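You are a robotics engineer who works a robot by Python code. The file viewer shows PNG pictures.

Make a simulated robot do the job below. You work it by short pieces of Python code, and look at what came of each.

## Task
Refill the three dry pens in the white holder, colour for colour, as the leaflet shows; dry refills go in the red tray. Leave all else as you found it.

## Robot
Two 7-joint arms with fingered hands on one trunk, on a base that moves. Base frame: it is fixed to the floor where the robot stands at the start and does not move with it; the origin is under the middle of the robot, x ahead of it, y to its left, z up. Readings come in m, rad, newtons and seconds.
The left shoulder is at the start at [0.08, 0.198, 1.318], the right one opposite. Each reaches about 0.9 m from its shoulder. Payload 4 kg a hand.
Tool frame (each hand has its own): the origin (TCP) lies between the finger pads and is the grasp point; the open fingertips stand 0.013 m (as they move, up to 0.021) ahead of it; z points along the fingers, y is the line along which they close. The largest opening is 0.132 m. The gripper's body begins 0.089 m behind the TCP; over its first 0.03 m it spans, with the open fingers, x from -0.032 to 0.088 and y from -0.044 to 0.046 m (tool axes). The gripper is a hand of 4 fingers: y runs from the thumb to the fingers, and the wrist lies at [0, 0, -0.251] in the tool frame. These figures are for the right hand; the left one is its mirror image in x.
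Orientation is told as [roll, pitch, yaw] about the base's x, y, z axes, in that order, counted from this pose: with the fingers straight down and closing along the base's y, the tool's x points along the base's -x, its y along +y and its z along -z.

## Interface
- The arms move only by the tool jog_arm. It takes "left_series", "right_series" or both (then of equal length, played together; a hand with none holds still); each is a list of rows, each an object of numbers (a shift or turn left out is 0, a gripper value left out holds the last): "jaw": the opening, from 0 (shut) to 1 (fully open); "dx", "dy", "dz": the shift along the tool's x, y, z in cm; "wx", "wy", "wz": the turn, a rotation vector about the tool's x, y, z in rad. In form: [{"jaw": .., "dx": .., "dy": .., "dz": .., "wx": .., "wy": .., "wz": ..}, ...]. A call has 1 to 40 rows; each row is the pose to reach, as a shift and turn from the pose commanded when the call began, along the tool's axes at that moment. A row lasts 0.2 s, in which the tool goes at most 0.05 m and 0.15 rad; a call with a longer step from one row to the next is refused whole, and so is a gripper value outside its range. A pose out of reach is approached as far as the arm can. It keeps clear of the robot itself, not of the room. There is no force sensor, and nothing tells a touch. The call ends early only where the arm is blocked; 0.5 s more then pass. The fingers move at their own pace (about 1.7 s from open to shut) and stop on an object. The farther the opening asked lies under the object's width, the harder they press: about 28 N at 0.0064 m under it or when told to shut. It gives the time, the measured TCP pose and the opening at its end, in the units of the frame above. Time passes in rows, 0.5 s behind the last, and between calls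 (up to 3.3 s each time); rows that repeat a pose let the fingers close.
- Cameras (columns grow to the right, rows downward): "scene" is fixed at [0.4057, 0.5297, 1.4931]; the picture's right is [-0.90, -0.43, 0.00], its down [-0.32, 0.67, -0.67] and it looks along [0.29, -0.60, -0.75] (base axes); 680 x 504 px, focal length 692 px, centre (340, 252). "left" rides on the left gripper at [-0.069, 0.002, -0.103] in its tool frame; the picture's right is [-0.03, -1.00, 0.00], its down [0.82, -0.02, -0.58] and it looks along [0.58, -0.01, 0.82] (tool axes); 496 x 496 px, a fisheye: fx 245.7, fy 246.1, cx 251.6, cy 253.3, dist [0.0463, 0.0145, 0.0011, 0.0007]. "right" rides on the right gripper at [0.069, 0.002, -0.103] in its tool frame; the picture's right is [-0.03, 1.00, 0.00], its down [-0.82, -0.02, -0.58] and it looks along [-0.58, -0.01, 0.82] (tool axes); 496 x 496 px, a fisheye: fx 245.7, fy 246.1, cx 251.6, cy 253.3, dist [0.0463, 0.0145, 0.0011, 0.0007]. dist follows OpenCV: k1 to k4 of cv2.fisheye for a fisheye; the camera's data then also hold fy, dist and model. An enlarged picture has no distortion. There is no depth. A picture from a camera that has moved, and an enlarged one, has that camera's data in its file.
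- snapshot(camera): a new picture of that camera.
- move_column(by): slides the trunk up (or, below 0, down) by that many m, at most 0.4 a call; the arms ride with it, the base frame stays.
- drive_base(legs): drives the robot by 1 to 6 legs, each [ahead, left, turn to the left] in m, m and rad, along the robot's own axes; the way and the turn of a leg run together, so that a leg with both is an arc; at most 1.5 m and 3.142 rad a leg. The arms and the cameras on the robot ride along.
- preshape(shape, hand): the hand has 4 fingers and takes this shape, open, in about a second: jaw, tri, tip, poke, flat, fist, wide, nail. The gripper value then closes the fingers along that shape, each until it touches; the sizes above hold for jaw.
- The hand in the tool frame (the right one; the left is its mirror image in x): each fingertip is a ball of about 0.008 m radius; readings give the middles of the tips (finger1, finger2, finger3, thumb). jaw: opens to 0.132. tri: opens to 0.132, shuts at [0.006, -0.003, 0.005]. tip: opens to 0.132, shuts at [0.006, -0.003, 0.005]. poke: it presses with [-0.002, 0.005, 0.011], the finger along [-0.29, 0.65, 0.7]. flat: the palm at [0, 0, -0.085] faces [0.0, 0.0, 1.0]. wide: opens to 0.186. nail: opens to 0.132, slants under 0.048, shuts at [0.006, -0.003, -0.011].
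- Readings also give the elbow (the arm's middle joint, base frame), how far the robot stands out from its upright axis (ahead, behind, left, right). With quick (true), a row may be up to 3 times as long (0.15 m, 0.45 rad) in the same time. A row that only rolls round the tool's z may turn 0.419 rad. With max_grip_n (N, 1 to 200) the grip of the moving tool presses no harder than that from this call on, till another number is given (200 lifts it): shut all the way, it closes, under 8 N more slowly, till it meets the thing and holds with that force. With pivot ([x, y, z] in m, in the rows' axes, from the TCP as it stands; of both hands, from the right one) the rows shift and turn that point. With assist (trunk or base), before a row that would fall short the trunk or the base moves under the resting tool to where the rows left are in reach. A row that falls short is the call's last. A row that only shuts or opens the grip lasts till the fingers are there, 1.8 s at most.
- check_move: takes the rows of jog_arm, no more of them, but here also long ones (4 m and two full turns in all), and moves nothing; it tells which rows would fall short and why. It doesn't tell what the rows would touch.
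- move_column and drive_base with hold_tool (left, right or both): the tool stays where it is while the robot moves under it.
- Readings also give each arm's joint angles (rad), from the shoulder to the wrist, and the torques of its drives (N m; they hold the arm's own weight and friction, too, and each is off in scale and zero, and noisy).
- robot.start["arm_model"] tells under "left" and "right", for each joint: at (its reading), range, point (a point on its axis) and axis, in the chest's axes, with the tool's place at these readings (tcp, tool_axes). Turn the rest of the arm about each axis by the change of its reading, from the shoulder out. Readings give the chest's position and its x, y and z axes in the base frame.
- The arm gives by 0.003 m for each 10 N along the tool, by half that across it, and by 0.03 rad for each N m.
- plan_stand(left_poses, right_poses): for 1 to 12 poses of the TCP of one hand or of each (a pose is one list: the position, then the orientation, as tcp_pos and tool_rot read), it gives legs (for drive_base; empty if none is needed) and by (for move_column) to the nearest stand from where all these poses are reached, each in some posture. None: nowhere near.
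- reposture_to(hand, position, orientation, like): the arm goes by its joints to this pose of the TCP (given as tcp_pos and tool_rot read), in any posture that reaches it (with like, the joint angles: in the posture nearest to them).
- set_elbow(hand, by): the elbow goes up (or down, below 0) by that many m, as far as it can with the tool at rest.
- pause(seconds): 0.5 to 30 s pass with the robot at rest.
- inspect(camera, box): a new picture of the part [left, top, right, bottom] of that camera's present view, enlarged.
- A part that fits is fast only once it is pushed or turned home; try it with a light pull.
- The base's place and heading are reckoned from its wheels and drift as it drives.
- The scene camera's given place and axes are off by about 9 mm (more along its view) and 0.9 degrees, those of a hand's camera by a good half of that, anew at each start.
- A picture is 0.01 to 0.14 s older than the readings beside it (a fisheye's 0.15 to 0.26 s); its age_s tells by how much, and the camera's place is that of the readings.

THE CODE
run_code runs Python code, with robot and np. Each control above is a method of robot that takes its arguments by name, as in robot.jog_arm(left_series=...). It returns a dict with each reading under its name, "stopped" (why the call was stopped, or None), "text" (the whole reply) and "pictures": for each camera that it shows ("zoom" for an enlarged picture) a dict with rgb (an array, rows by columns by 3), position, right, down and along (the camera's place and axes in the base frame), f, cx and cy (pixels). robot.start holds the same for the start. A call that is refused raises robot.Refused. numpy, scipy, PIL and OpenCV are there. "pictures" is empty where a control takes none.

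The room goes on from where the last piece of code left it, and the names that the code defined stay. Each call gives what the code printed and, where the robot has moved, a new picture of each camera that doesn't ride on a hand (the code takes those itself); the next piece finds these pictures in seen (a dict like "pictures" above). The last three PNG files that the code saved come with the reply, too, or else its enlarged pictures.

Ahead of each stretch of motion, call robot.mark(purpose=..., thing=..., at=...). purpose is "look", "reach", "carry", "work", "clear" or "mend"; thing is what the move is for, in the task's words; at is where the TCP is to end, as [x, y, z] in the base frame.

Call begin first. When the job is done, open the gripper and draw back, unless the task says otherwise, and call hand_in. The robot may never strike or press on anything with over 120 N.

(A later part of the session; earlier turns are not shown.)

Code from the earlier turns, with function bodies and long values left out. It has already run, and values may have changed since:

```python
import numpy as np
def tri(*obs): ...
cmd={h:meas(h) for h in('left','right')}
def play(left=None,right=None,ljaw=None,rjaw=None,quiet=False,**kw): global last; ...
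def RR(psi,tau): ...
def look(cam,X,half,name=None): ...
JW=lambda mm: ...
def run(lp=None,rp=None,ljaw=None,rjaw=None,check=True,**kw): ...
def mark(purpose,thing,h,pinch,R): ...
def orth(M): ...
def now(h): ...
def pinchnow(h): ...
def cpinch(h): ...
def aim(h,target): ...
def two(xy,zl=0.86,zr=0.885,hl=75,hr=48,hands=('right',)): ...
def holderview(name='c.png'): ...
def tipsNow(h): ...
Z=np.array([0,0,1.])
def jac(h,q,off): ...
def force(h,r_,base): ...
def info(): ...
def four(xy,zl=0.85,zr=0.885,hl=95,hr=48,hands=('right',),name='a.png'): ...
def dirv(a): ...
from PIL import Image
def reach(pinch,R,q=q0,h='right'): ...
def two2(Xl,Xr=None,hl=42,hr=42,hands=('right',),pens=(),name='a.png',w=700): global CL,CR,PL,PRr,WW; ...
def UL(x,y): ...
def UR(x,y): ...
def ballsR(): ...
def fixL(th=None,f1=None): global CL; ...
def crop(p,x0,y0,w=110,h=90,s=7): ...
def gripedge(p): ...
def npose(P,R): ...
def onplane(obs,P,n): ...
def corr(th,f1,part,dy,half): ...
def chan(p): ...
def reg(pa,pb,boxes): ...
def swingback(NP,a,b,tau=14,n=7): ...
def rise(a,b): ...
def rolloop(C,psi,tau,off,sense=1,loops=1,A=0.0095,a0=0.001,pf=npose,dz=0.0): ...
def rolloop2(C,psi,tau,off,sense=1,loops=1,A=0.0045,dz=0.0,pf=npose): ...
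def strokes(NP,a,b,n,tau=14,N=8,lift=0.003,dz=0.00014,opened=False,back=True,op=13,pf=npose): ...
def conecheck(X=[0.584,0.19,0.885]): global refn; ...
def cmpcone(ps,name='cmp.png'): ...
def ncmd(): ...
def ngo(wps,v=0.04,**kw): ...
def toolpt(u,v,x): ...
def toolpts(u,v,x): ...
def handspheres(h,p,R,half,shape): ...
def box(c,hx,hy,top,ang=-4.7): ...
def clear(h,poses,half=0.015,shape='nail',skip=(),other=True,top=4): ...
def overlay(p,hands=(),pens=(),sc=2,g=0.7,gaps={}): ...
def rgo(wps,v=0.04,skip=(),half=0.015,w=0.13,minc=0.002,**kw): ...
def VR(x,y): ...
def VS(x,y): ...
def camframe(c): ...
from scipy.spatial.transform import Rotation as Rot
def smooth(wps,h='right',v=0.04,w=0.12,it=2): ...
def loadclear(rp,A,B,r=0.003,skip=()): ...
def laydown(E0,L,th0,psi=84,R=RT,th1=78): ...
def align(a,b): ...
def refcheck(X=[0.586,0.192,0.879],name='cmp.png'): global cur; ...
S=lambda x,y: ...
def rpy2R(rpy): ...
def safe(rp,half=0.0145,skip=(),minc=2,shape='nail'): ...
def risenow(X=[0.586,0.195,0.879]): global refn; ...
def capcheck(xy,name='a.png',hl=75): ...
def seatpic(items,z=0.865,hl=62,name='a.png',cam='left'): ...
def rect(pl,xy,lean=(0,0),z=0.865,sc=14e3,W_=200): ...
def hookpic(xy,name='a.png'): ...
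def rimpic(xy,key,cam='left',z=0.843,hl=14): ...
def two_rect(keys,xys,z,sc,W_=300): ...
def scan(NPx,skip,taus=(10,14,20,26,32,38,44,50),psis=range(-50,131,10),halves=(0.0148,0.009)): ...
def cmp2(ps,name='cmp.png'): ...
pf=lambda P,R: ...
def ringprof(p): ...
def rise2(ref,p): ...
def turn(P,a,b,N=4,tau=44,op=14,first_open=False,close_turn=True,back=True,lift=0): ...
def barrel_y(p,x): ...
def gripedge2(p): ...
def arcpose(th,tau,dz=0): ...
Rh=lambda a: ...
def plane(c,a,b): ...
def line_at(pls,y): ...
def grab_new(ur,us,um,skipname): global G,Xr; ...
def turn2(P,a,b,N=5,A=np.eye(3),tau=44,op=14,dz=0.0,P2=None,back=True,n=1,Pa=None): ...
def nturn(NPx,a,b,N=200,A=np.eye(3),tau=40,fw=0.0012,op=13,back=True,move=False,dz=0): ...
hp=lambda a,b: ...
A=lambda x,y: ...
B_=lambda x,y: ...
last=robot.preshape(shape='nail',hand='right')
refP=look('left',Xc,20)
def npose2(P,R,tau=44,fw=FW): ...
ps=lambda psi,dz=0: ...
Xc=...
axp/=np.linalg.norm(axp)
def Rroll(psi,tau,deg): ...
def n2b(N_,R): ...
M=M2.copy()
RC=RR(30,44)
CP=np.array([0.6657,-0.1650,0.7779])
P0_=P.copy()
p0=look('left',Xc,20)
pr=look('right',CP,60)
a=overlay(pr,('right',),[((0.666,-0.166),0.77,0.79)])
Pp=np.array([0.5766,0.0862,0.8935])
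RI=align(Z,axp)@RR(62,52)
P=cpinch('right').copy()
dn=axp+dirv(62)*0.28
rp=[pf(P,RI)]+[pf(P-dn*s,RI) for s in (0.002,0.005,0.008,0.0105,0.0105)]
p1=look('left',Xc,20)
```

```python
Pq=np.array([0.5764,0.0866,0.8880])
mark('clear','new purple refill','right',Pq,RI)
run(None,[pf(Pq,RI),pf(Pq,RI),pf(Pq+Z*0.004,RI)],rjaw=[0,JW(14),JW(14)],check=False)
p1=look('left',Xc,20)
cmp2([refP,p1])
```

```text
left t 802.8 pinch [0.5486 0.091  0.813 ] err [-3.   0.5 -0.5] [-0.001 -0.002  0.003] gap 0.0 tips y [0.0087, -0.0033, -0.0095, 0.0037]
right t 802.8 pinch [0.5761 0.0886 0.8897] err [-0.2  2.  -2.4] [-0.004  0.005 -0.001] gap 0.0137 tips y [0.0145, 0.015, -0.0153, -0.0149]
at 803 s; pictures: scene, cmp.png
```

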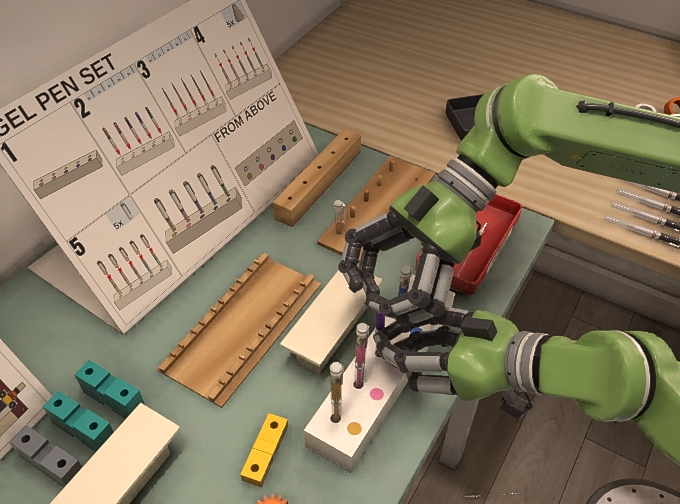

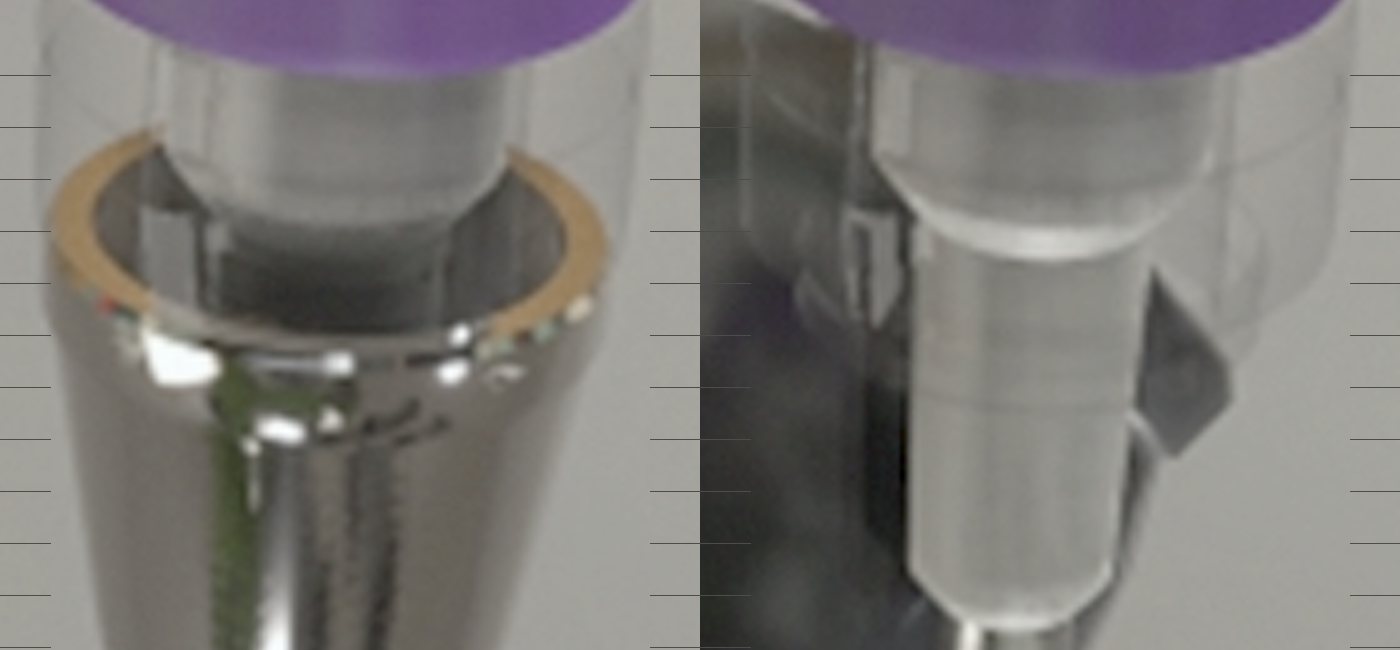

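```python
P0_=cpinch('right')
rp=smooth([(P0_+axp*0.035,RI),(np.array([0.62,0.03,0.945]),RR(52,50)),(CP+np.array([-0.004,0.02,0.12]),RC),(CP+Z*0.020,RC)],v=0.04)
safe(rp,half=0.0155,skip=('purple',),minc=3)
mark('reach','purple pen cone','right',CP,RC)
run(None,rp,rjaw=JW(15),max_grip_n=1.5)
p1=look('left',Xc,20)
cmp2([refP,p1])
pr=look('right',CP,60)
a=overlay(pr,('right',),[((0.666,-0.166),0.77,0.79)])
Image.fromarray(a[:,146:846]).save('a.png');print(pinchnow('right'),cpinch('right'))
```

```text
11 rows; S2 16(workTnail,row 10); P3 17(workT0,row 10); board 18(workFnail,row 10); S3 22(workT0,row 10)
left t 805.5 pinch [0.5486 0.091  0.813 ] err [-3.   0.5 -0.5] [-0.001 -0.002  0.004] gap 0.0 tips y [0.0087, -0.0033, -0.0111, 0.0036]
right t 805.5 pinch [ 0.6646 -0.1651  0.7973] err [-1.1 -0.1 -0.7] [-0.001  0.004  0.002] gap 0.0147 tips y [0.0145, 0.0158, -0.0156, -0.0149]
[ 0.6642 -0.1641  0.7973] [ 0.6657 -0.165   0.7979]
at 805 s; pictures: scene, cmp.png, a.png
```

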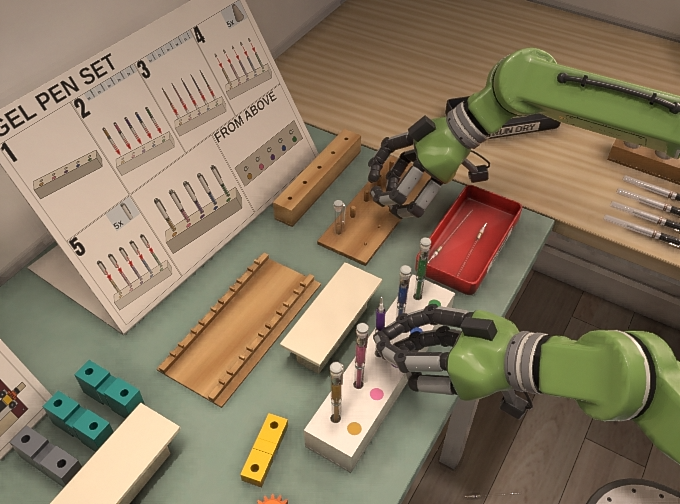

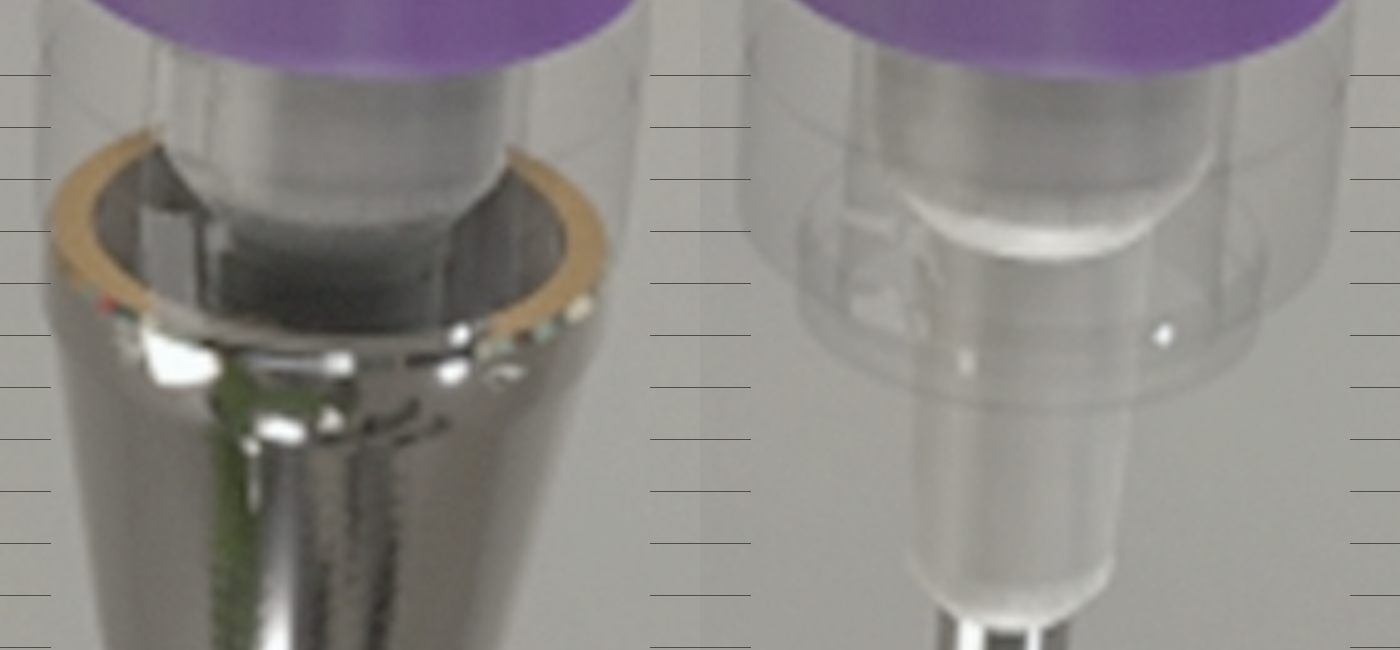

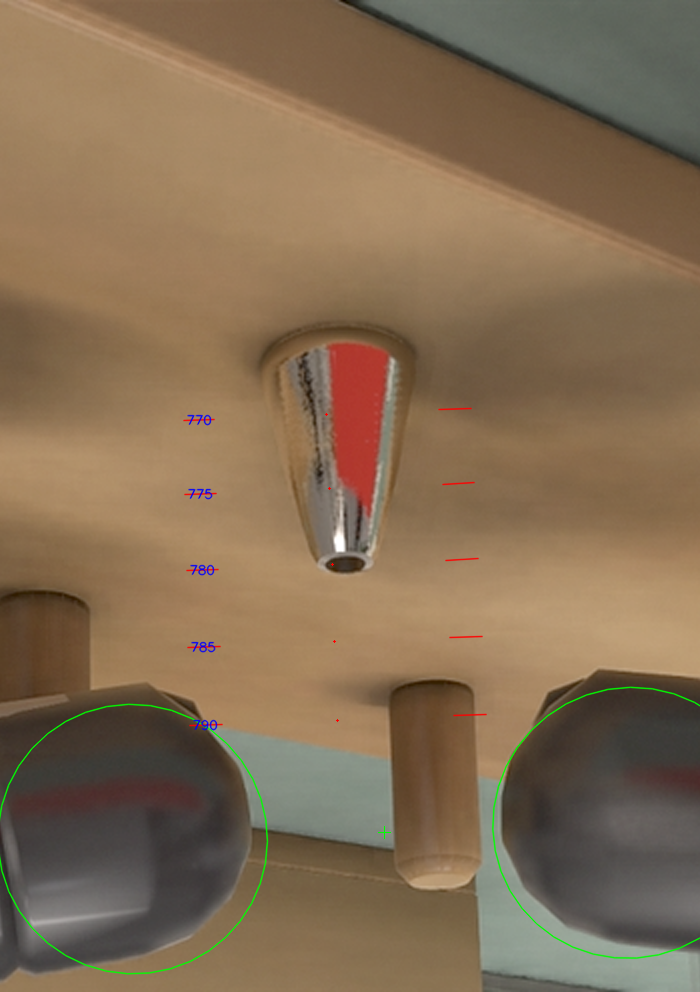

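```python
CP2=CP+np.array([0.0014,-0.0005,0.0005])
mark('reach','purple pen cone','right',CP2,RC)
rp=[pf(CP2+Z*s,RC) for s in (0.013,0.006,0.002,0,0)]
run(None,rp,rjaw=[JW(15)]*4+[0],max_grip_n=1.5)
pr=look('right',CP2,50)
a=overlay(pr,('right',),[((0.666,-0.166),0.77,0.79)])
info()
Image.fromarray(a).save('a.png')
```

```text
left t 807.6 pinch [0.5486 0.091  0.813 ] err [-3.   0.5 -0.5] [-0.001 -0.002  0.003] gap 0.0 tips y [0.0087, -0.0033, -0.01, 0.0045]
right t 807.6 pinch [ 0.6663 -0.1657  0.7781] err [-0.8 -0.2 -0.4] [-0.002  0.003  0.   ] gap 0.0026 tips y [0.0086, 0.0064, -0.0083, -0.0101]
tips [  8.7   8.2  -3.3   0.9 -10.    6.4   4.5   0.1] [  8.6 -11.4   6.4 -11.9  -8.3 -10.9 -10.1 -11. ]
F L [ 3.2 -2.6  1.5] R [ 2.6 -0.6 -2.4]
[0.5482 0.0927 0.8136] [ 0.666  -0.1655  0.7786]
at 808 s; pictures: scene, a.png
```

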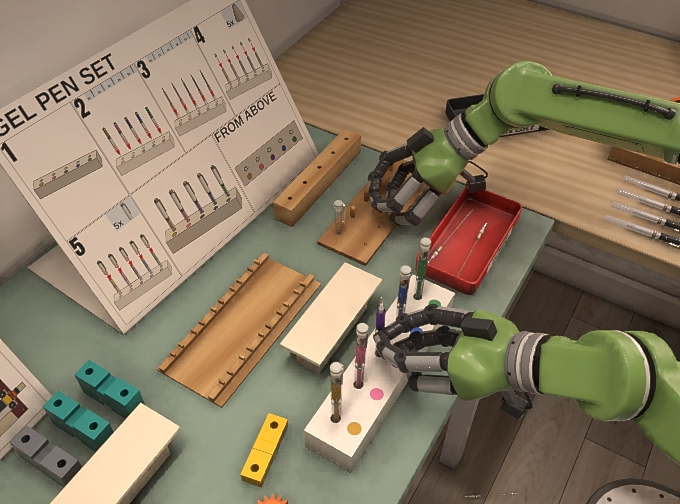

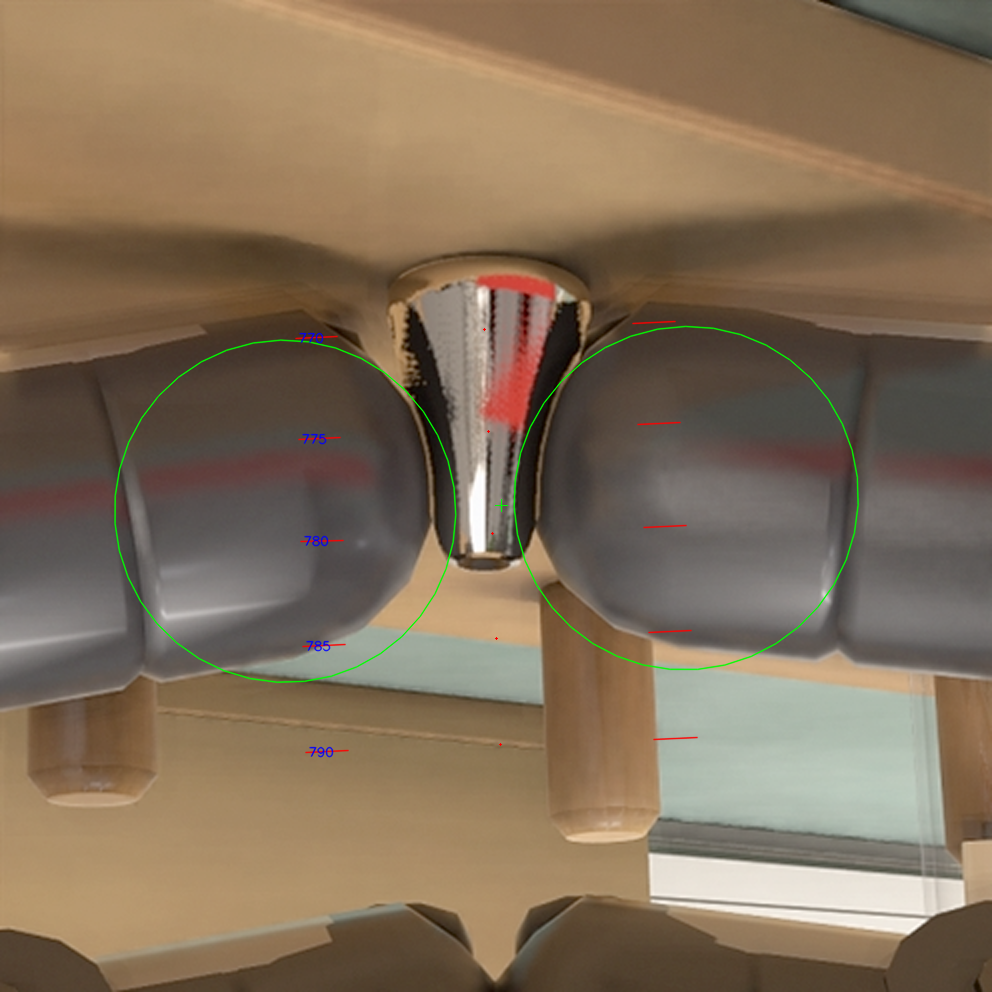

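```python
Ap=align(Z,axp)
RJ=Ap@RR(114,44)
print(clear('right',[pf(np.array([0.5772,0.0875,0.8868]),Ap@RR(s,44)) for s in range(46,115,4)],0.0148,skip=('purple',)))
print(clear('right',[pf(np.array([0.5772,0.0875,0.8868]),Ap@RR(s,44)) for s in range(46,115,4)],0.009,skip=('purple',)))
PH=np.array([0.5772,0.0875,0.888])+axp*0.025
rp=[pf(CP2+Z*s,RC) for s in (0.003,0.008,0.015)]
save_cmd=cmd['right'];cmd['right']=rp[-1]
rp+=smooth([(CP2+Z*0.09+[0,0.01,0],RR(42,44)),(np.array([0.635,0.0,0.935]),RR(80,44)),(PH+np.array([0.012,-0.004,0.012]),RJ),(PH,RJ)],v=0.03,w=0.135)
cmd['right']=save_cmd
safe(rp[3:],half=0.010,skip=('purple',),minc=3)
mark('carry','purple pen cone','right',M+axp*0.010,RJ)
run(None,rp,rjaw=0,max_grip_n=1.5)
two2(M+Z*0.018,hl=40,hr=50,hands=())
```

```text
green clip 6(cam,row 9); green 7(cam,row 9); pink 7(idleF0,row 0); pink clip 8(idleF0,row 0)
green clip 6(cam,row 9); green 7(cam,row 9); blue 8(workF1,row 17); pink 8(idleF0,row 0)
14 rows; blue 18(workF1,row 13); blue clip 24(workF0,row 11); S2 24(workTnail,row 0); P3 26(workT0,row 0)
left t 811.6 pinch [0.5487 0.0911 0.813 ] err [-2.9  0.6 -0.5] [-0.001 -0.002  0.004] gap 0.0 tips y [0.0087, -0.0033, -0.01, 0.0045]
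right t 811.6 pinch [0.5785 0.0862 0.9123] err [ 0.2  0.  -0.9] [-0.008 -0.004 -0.002] gap 0.0008 tips y [0.008, 0.0064, -0.007, -0.0104]
at 812 s; pictures: scene, a.png
```

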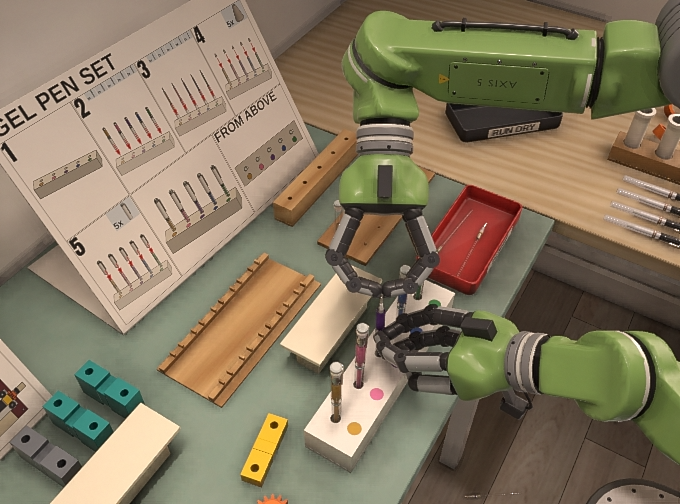

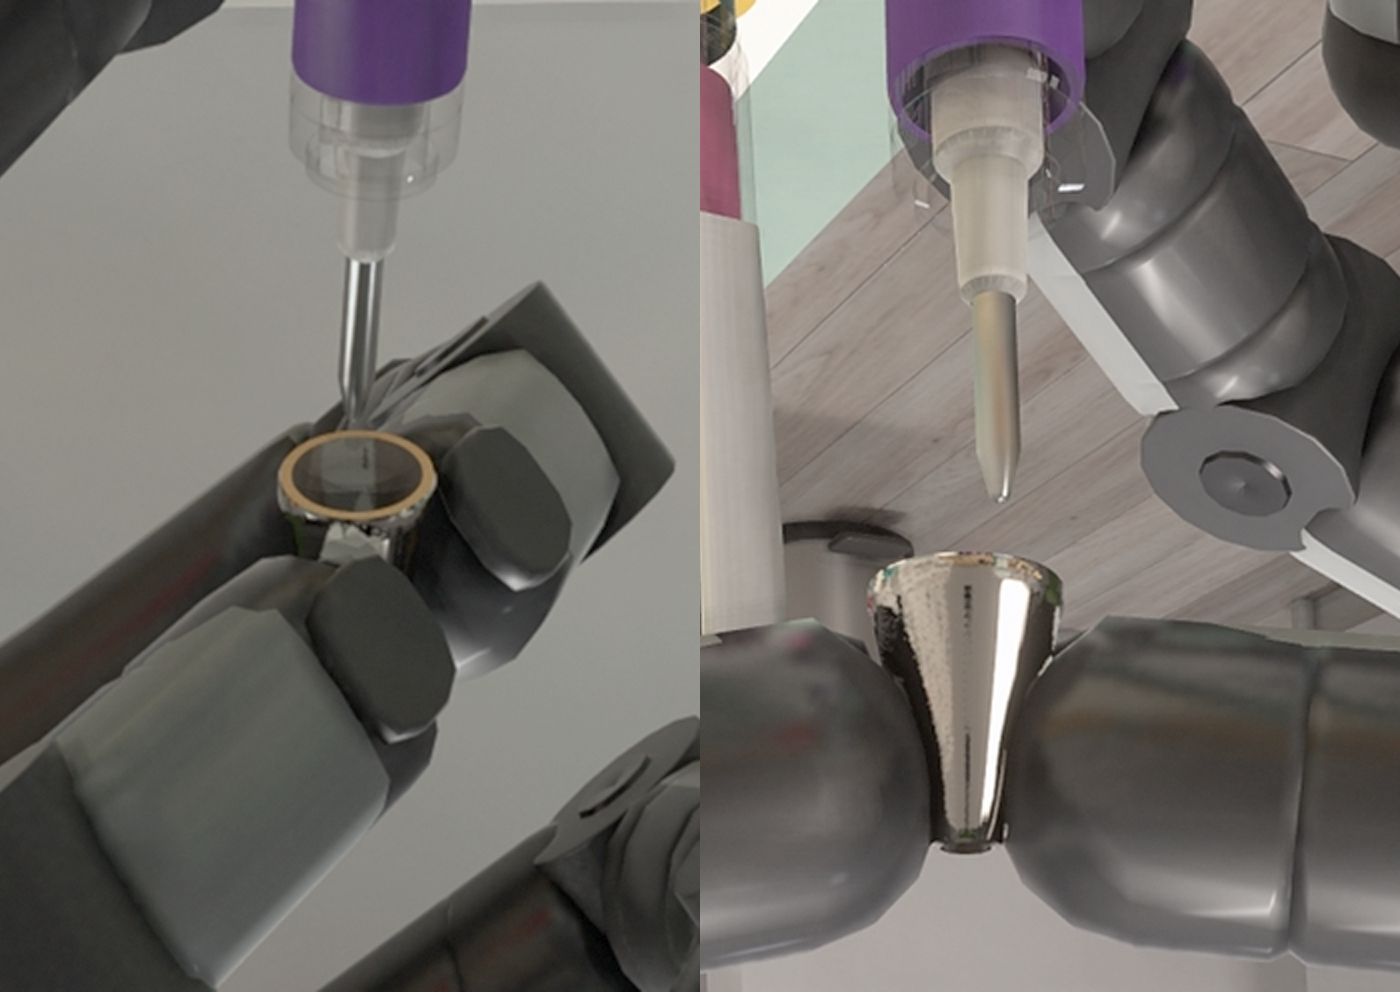

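```python
Np,r1=tri(UL(353,425),UR(1002,501));Cb,r2=tri(UL(357,474),UR(965,585));Sp,r4=tri(UL(370,168),UR(988,195))
print(Np,r1,Cb,r2,Sp,r4,(Np-Sp)/np.linalg.norm(Np-Sp))
d=Cb-Sp;h=d@axp;lat=d-h*axp;print(h,lat)
P=cpinch('right')-lat*0.9
rp=[pf(P-axp*s,RJ) for s in (0.001,0.005,0.010,0.014,h-0.0038,h-0.0038)]
run(None,rp,rjaw=0,max_grip_n=1.5)
two2(M+Z*0.003,hl=24,hr=36,hands=())
```

```text
[0.5781 0.0869 0.8975] [0.0001, 0.0001] [0.5803 0.087  0.9019] [0.0001, 0.0001] [0.5775 0.0878 0.881 ] [0.0001, 0.0001] [ 0.0374 -0.0532  0.9979]
0.02097336011492716 [ 0.0018  0.0002 -0.0001]
left t 813.0 pinch [0.5487 0.0911 0.8129] err [-2.9  0.6 -0.6] [-0.001 -0.002  0.004] gap 0.0 tips y [0.0087, -0.0033, -0.01, 0.0045]
right t 813.0 pinch [0.5752 0.0885 0.8951] err [-0.7  1.6 -1. ] [-0.008 -0.004 -0.002] gap 0.0008 tips y [0.008, 0.0064, -0.007, -0.0104]
at 813 s; pictures: scene, a.png
```

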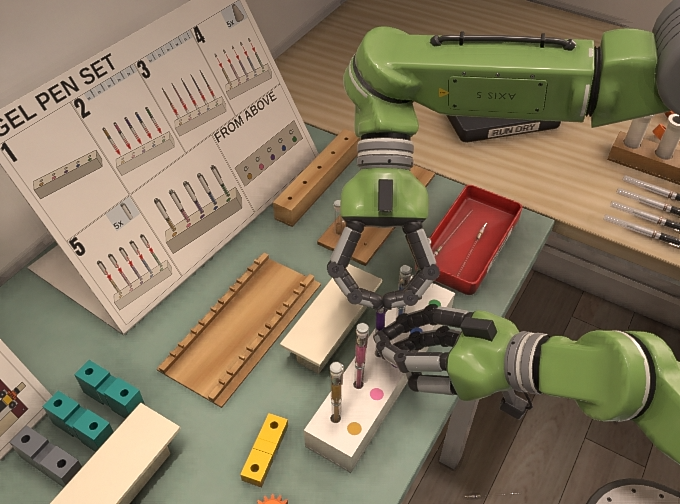

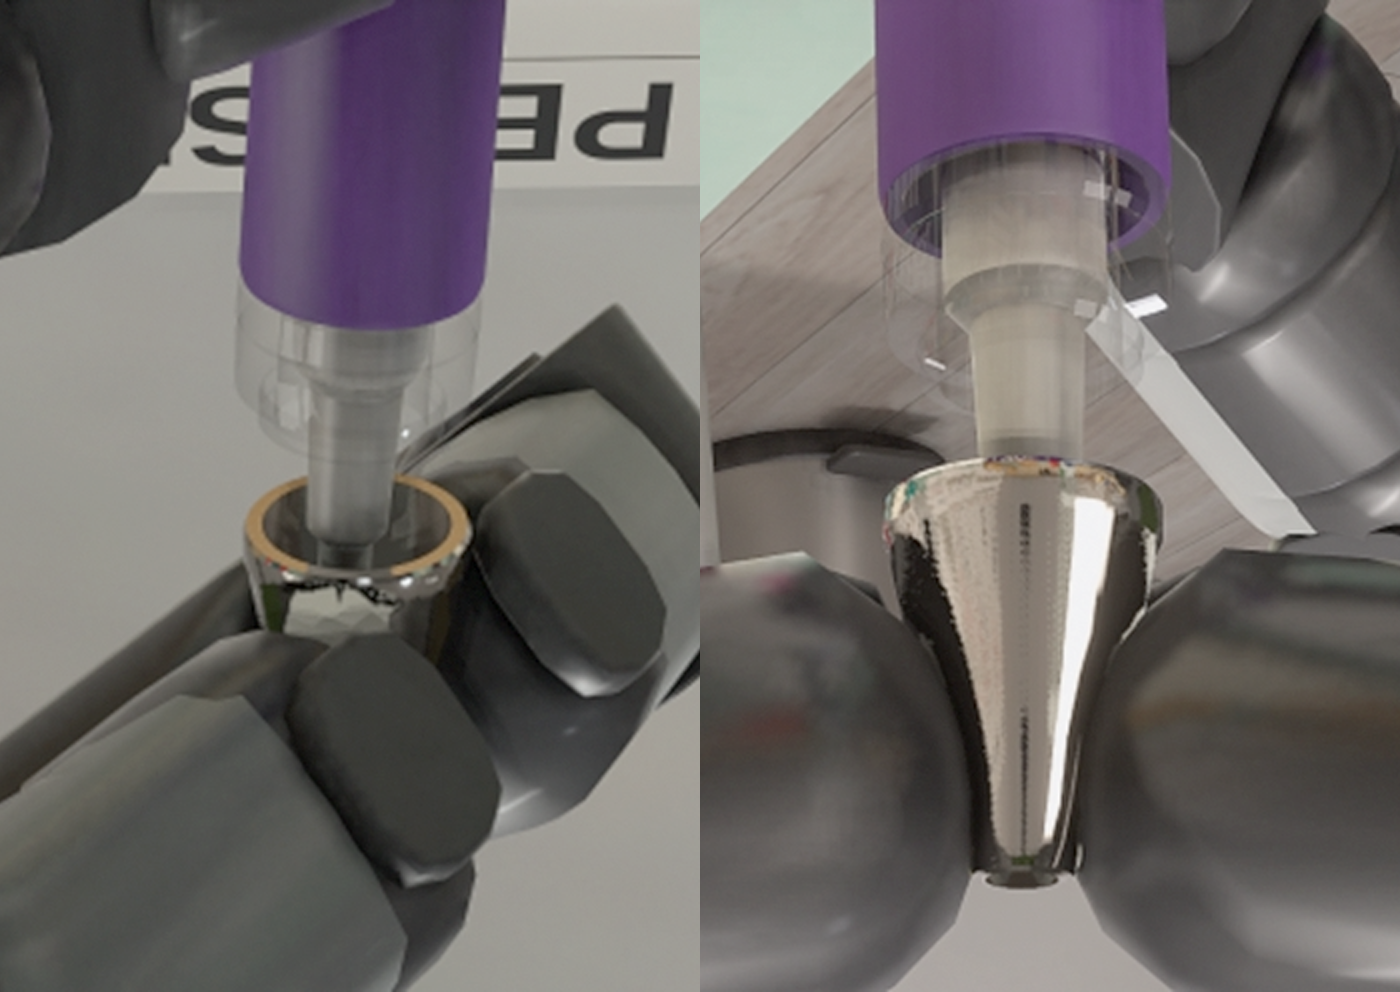

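```python
P=cpinch('right')+np.array([-0.0001,-0.0004,0])
rp=[pf(P-axp*s,RJ) for s in (0.0008,0.0022,0.0037,0.0037)]
run(None,rp,rjaw=0,max_grip_n=1.5)
two2(M+Z*0.003,hl=24,hr=36,hands=())
p1=look('left',Xc,20);print(rise2(refP,p1),barrel_y(p1,0.577),cpinch('right'));info()
```

```text
left t 813.8 pinch [0.5486 0.0911 0.8129] err [-3.   0.6 -0.6] [-0.001 -0.002  0.004] gap 0.0 tips y [0.0087, -0.0033, -0.01, 0.0045]
right t 813.8 pinch [0.5753 0.0877 0.8916] err [-0.3  1.1 -0.8] [-0.008 -0.004 -0.004] gap 0.0008 tips y [0.008, 0.0064, -0.007, -0.0104]
(2.52, np.float64(0.6)) 0.08810201509381493 [0.5756 0.0867 0.8922]
tips [  8.7   8.2  -3.3   0.9 -10.    6.4   4.5   0.1] [  8.   -9.7   6.4 -11.9  -7.  -11.4 -10.4 -10.2]
F L [ 6.7 -2.4 -0.6] R [-1.5 -1.3  4.7]
[0.5482 0.0929 0.8136] [0.5766 0.0902 0.8913]
at 814 s; pictures: scene, a.png
```

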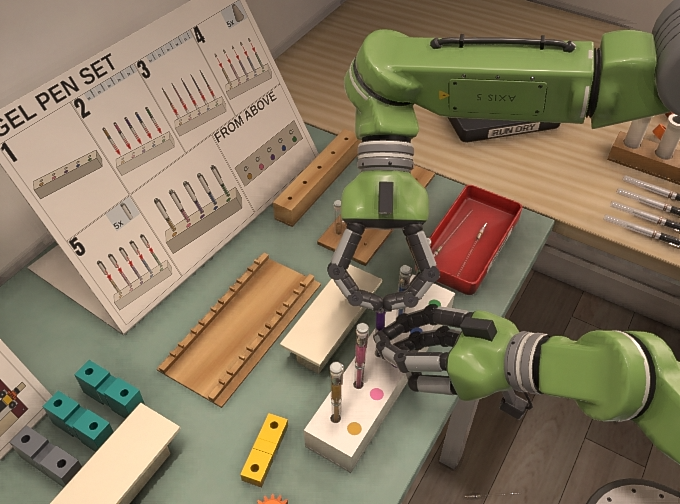

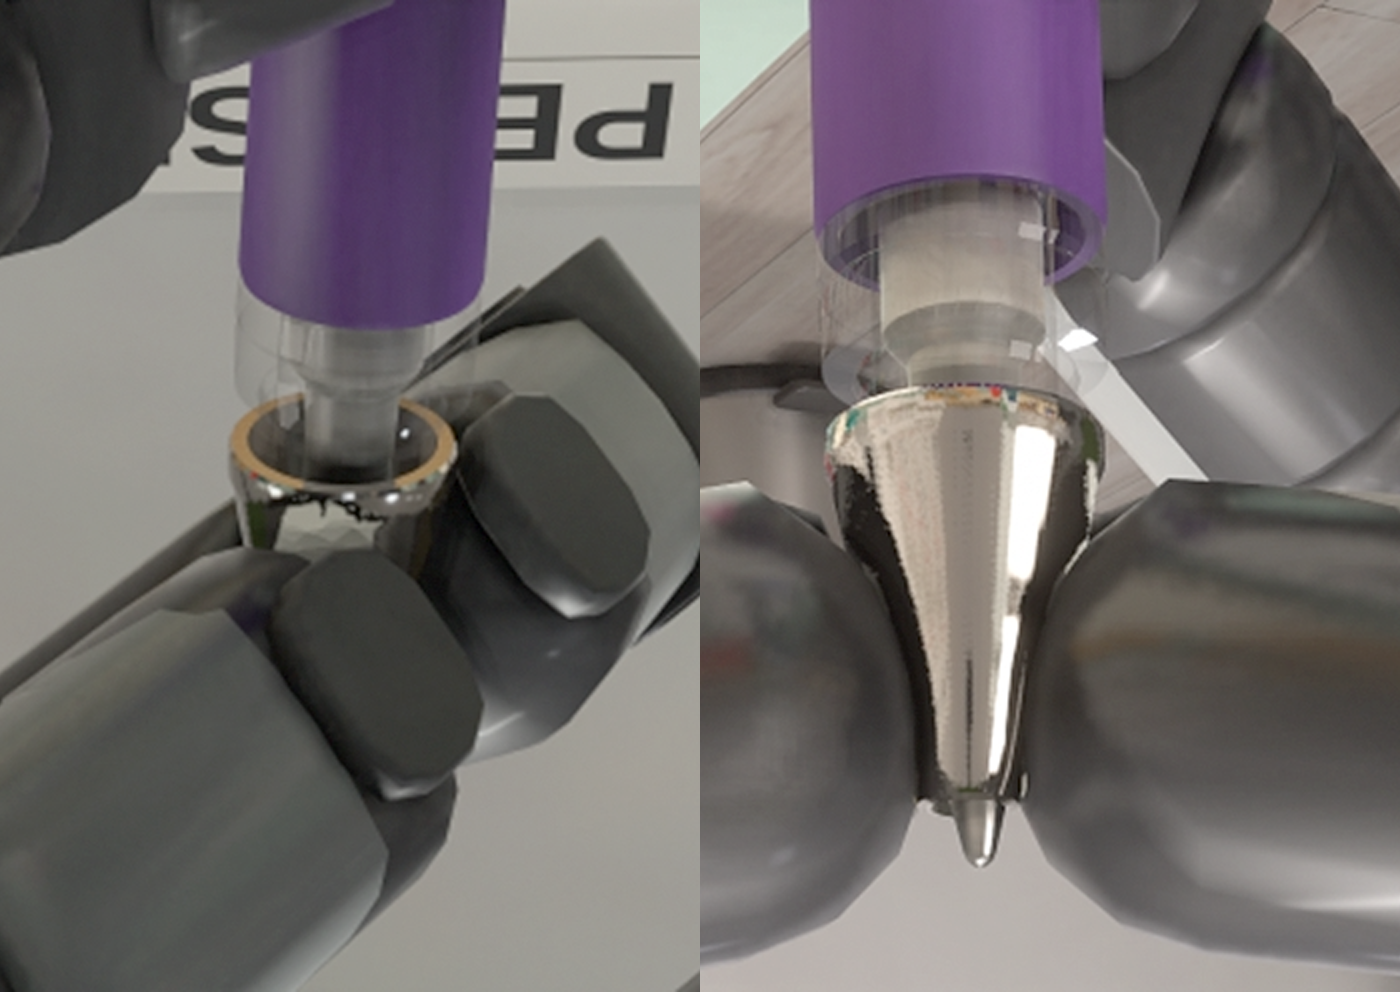

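```python
P=cpinch('right')+np.array([0.0001,0.0002,0])-axp*0.0011
run(None,[pf(P,RJ)]*2,rjaw=0,max_grip_n=1.5)
two2(M+Z*0.003,hl=24,hr=36,hands=())
p1=look('left',Xc,20);print(rise2(refP,p1),barrel_y(p1,0.577),cpinch('right'))
```

```text
left t 814.3 pinch [0.5486 0.0911 0.8129] err [-3.   0.6 -0.6] [-0.002 -0.001  0.003] gap 0.0 tips y [0.0087, -0.0033, -0.01, 0.0045]
right t 814.3 pinch [0.5755 0.0885 0.8906] err [-0.2  1.6 -0.7] [-0.008 -0.004 -0.004] gap 0.0008 tips y [0.0084, 0.0064, -0.007, -0.0104]
(1.84, np.float64(0.87)) 0.08812533667397492 [0.5757 0.087  0.8911]
at 814 s; pictures: scene, a.png
```

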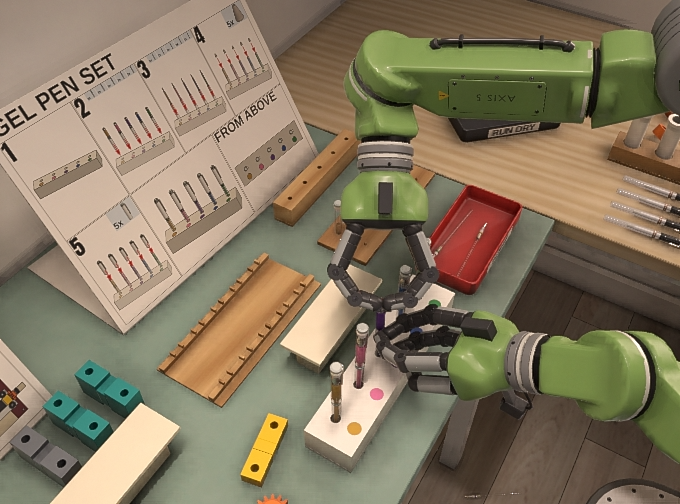

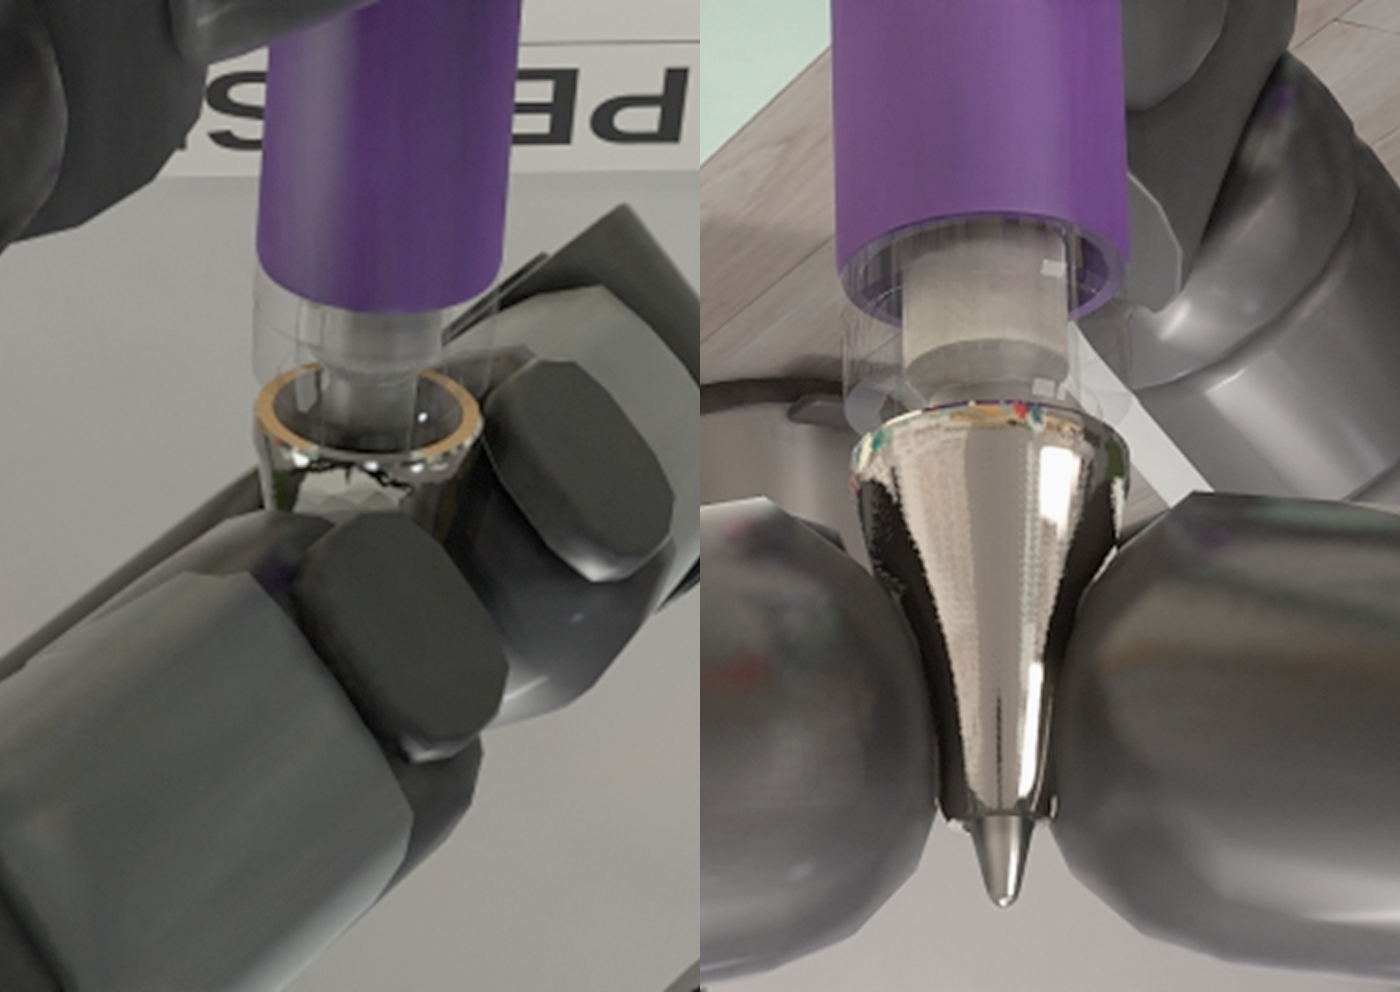

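```python
BP=np.array([0.5768,0.0872,0.8884])
mark('work','purple pen cone: screw on','right',BP,RR(46,44))
turn2(np.array([0.5768,0.0871,0.8910]),114,46,N=4,A=Ap,dz=-0.0005,Pa=cpinch('right'),back=False)
P0_=cpinch('right');Rh=lambda u:Rot.from_rotvec(Rot.from_matrix(Ap).as_rotvec()*u).as_matrix()
rp=[cmd['right']]+[pf(P0_+(BP-P0_)*i/9,Rh(1-i/9)@RR(46+8*i,44)) for i in range(1,10)]
play(None,rp,None,JW(14),quiet=True)
p1=look('left',Xc,20);r=rise2(refP,p1);print(r,barrel_y(p1,0.577));r0=r[0]
two2(M+Z*0.003,hl=24,hr=36,hands=());info()
```

```text
(1.67, np.float64(0.87)) 0.08808139696686125
tips [  8.7   8.2  -3.3   0.9 -10.    6.4   4.5   0.1] [ 15.3 -11.7  15.1 -10.7 -15.2 -10.9 -15.1 -10.6]
F L [ 8.2 -2.8 -1.6] R [-1.2 -1.8  4.5]
[0.5482 0.093  0.8135] [0.5784 0.0906 0.8877]
at 820 s; pictures: scene, a.png
```

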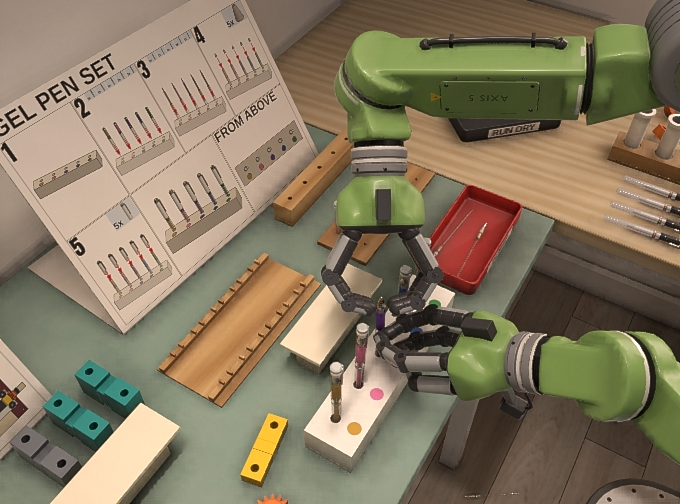

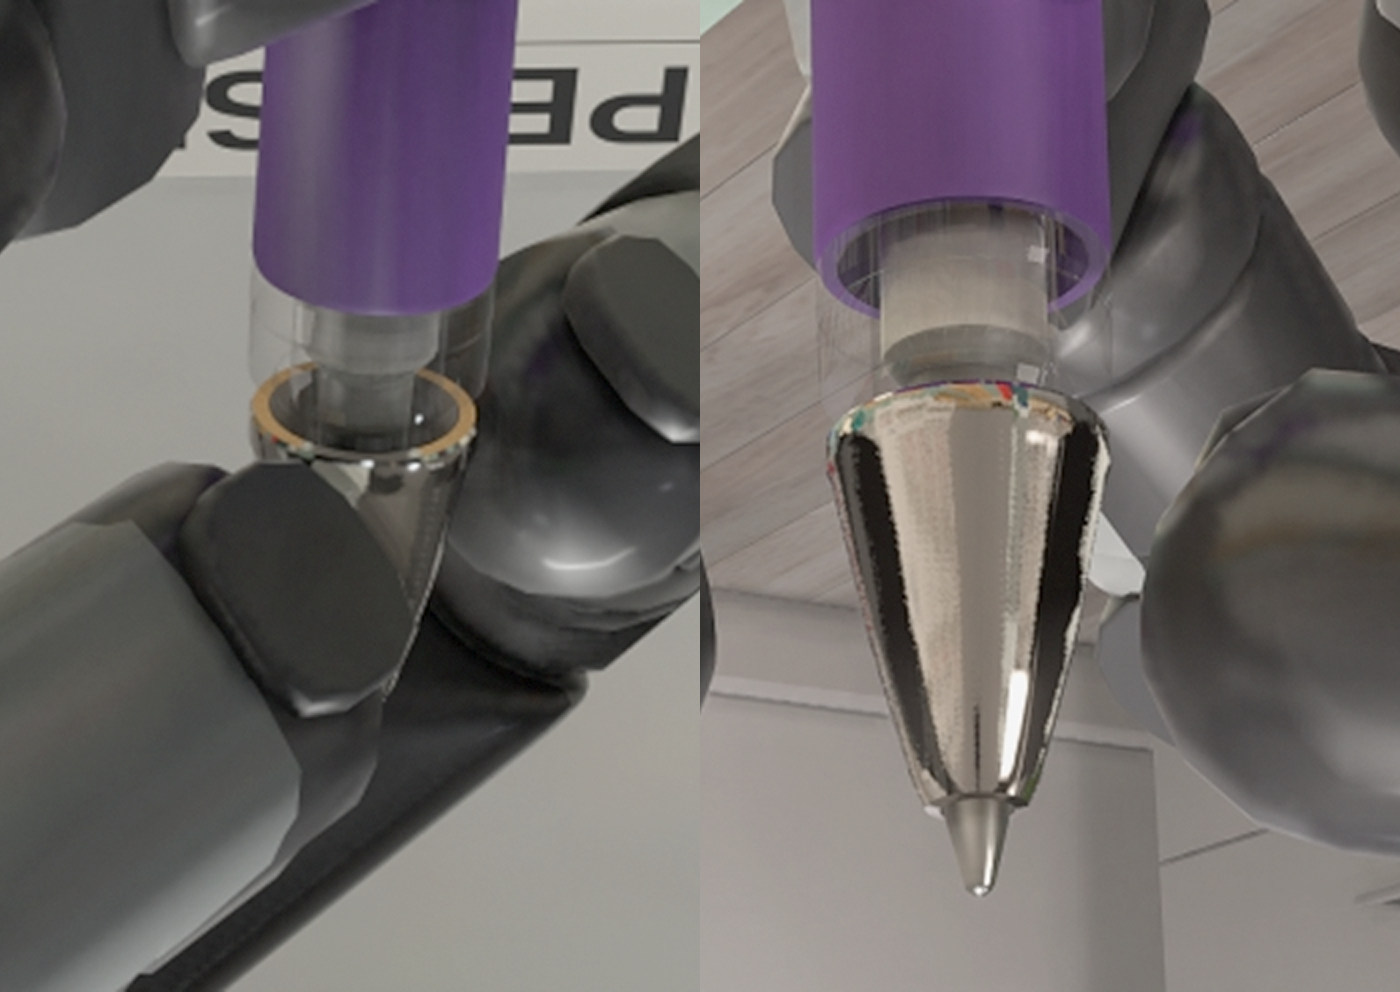

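```python
for k in range(11):
    y=barrel_y(p1,0.577)
    BP=np.array([0.5764,y-0.0011,0.8868+r0/1000]);Xc=np.array([0.577,y,0.8785])
    turn2(BP,118,46,N=6,dz=-0.00015);p1=look('left',Xc,20);r=rise2(refP,p1);print(r,last['time'],BP,barrel_y(p1,0.577))
    ok=r[0]<=r0-0.06 and r[1]>=0.5
    r0=r[0]
    if not ok or r0<0.3: break
cmp2([refP,p1]);two2(BP-Z*0.003,hl=30,hr=40,hands=('right',),name='a.png');info()
```

```text
(1.52, np.float64(0.86)) 825.9 [0.5764 0.087  0.8885] 0.08803177622978682
(1.42, np.float64(0.87)) 831.8 [0.5764 0.0869 0.8883] 0.08831685963854133
(1.3, np.float64(0.87)) 837.8 [0.5764 0.0872 0.8882] 0.08848634077790582
(1.15, np.float64(0.84)) 843.6 [0.5764 0.0874 0.8881] 0.08823446177323743
(1.08, np.float64(0.86)) 849.4 [0.5764 0.0871 0.888 ] 0.08827301896132057
(0.96, np.float64(0.85)) 855.2 [0.5764 0.0872 0.8879] 0.08829035328177248
(0.88, np.float64(0.86)) 861.1 [0.5764 0.0872 0.8878] 0.08839014915215374
(0.78, np.float64(0.79)) 866.9 [0.5764 0.0873 0.8877] 0.08829546413119996
(0.66, np.float64(0.81)) 873.4 [0.5764 0.0872 0.8876] 0.08834845878389008
(0.56, np.float64(0.8)) 879.1 [0.5764 0.0872 0.8875] 0.08827743966581642
(0.49, np.float64(0.82)) 884.8 [0.5764 0.0872 0.8874] 0.08828512454459937
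tips [  8.7   8.2  -3.3   0.9 -10.    6.4   4.5   0.1] [ 15.1 -11.1  13.5 -11.4 -14.4 -11.2 -14.6 -10.5]
F L [ 8.  -2.8 -1.3] R [-1.8 -2.2  4.5]
[0.5481 0.0936 0.8133] [0.5767 0.0881 0.8865]
at 885 s; pictures: scene, cmp.png, a.png
```

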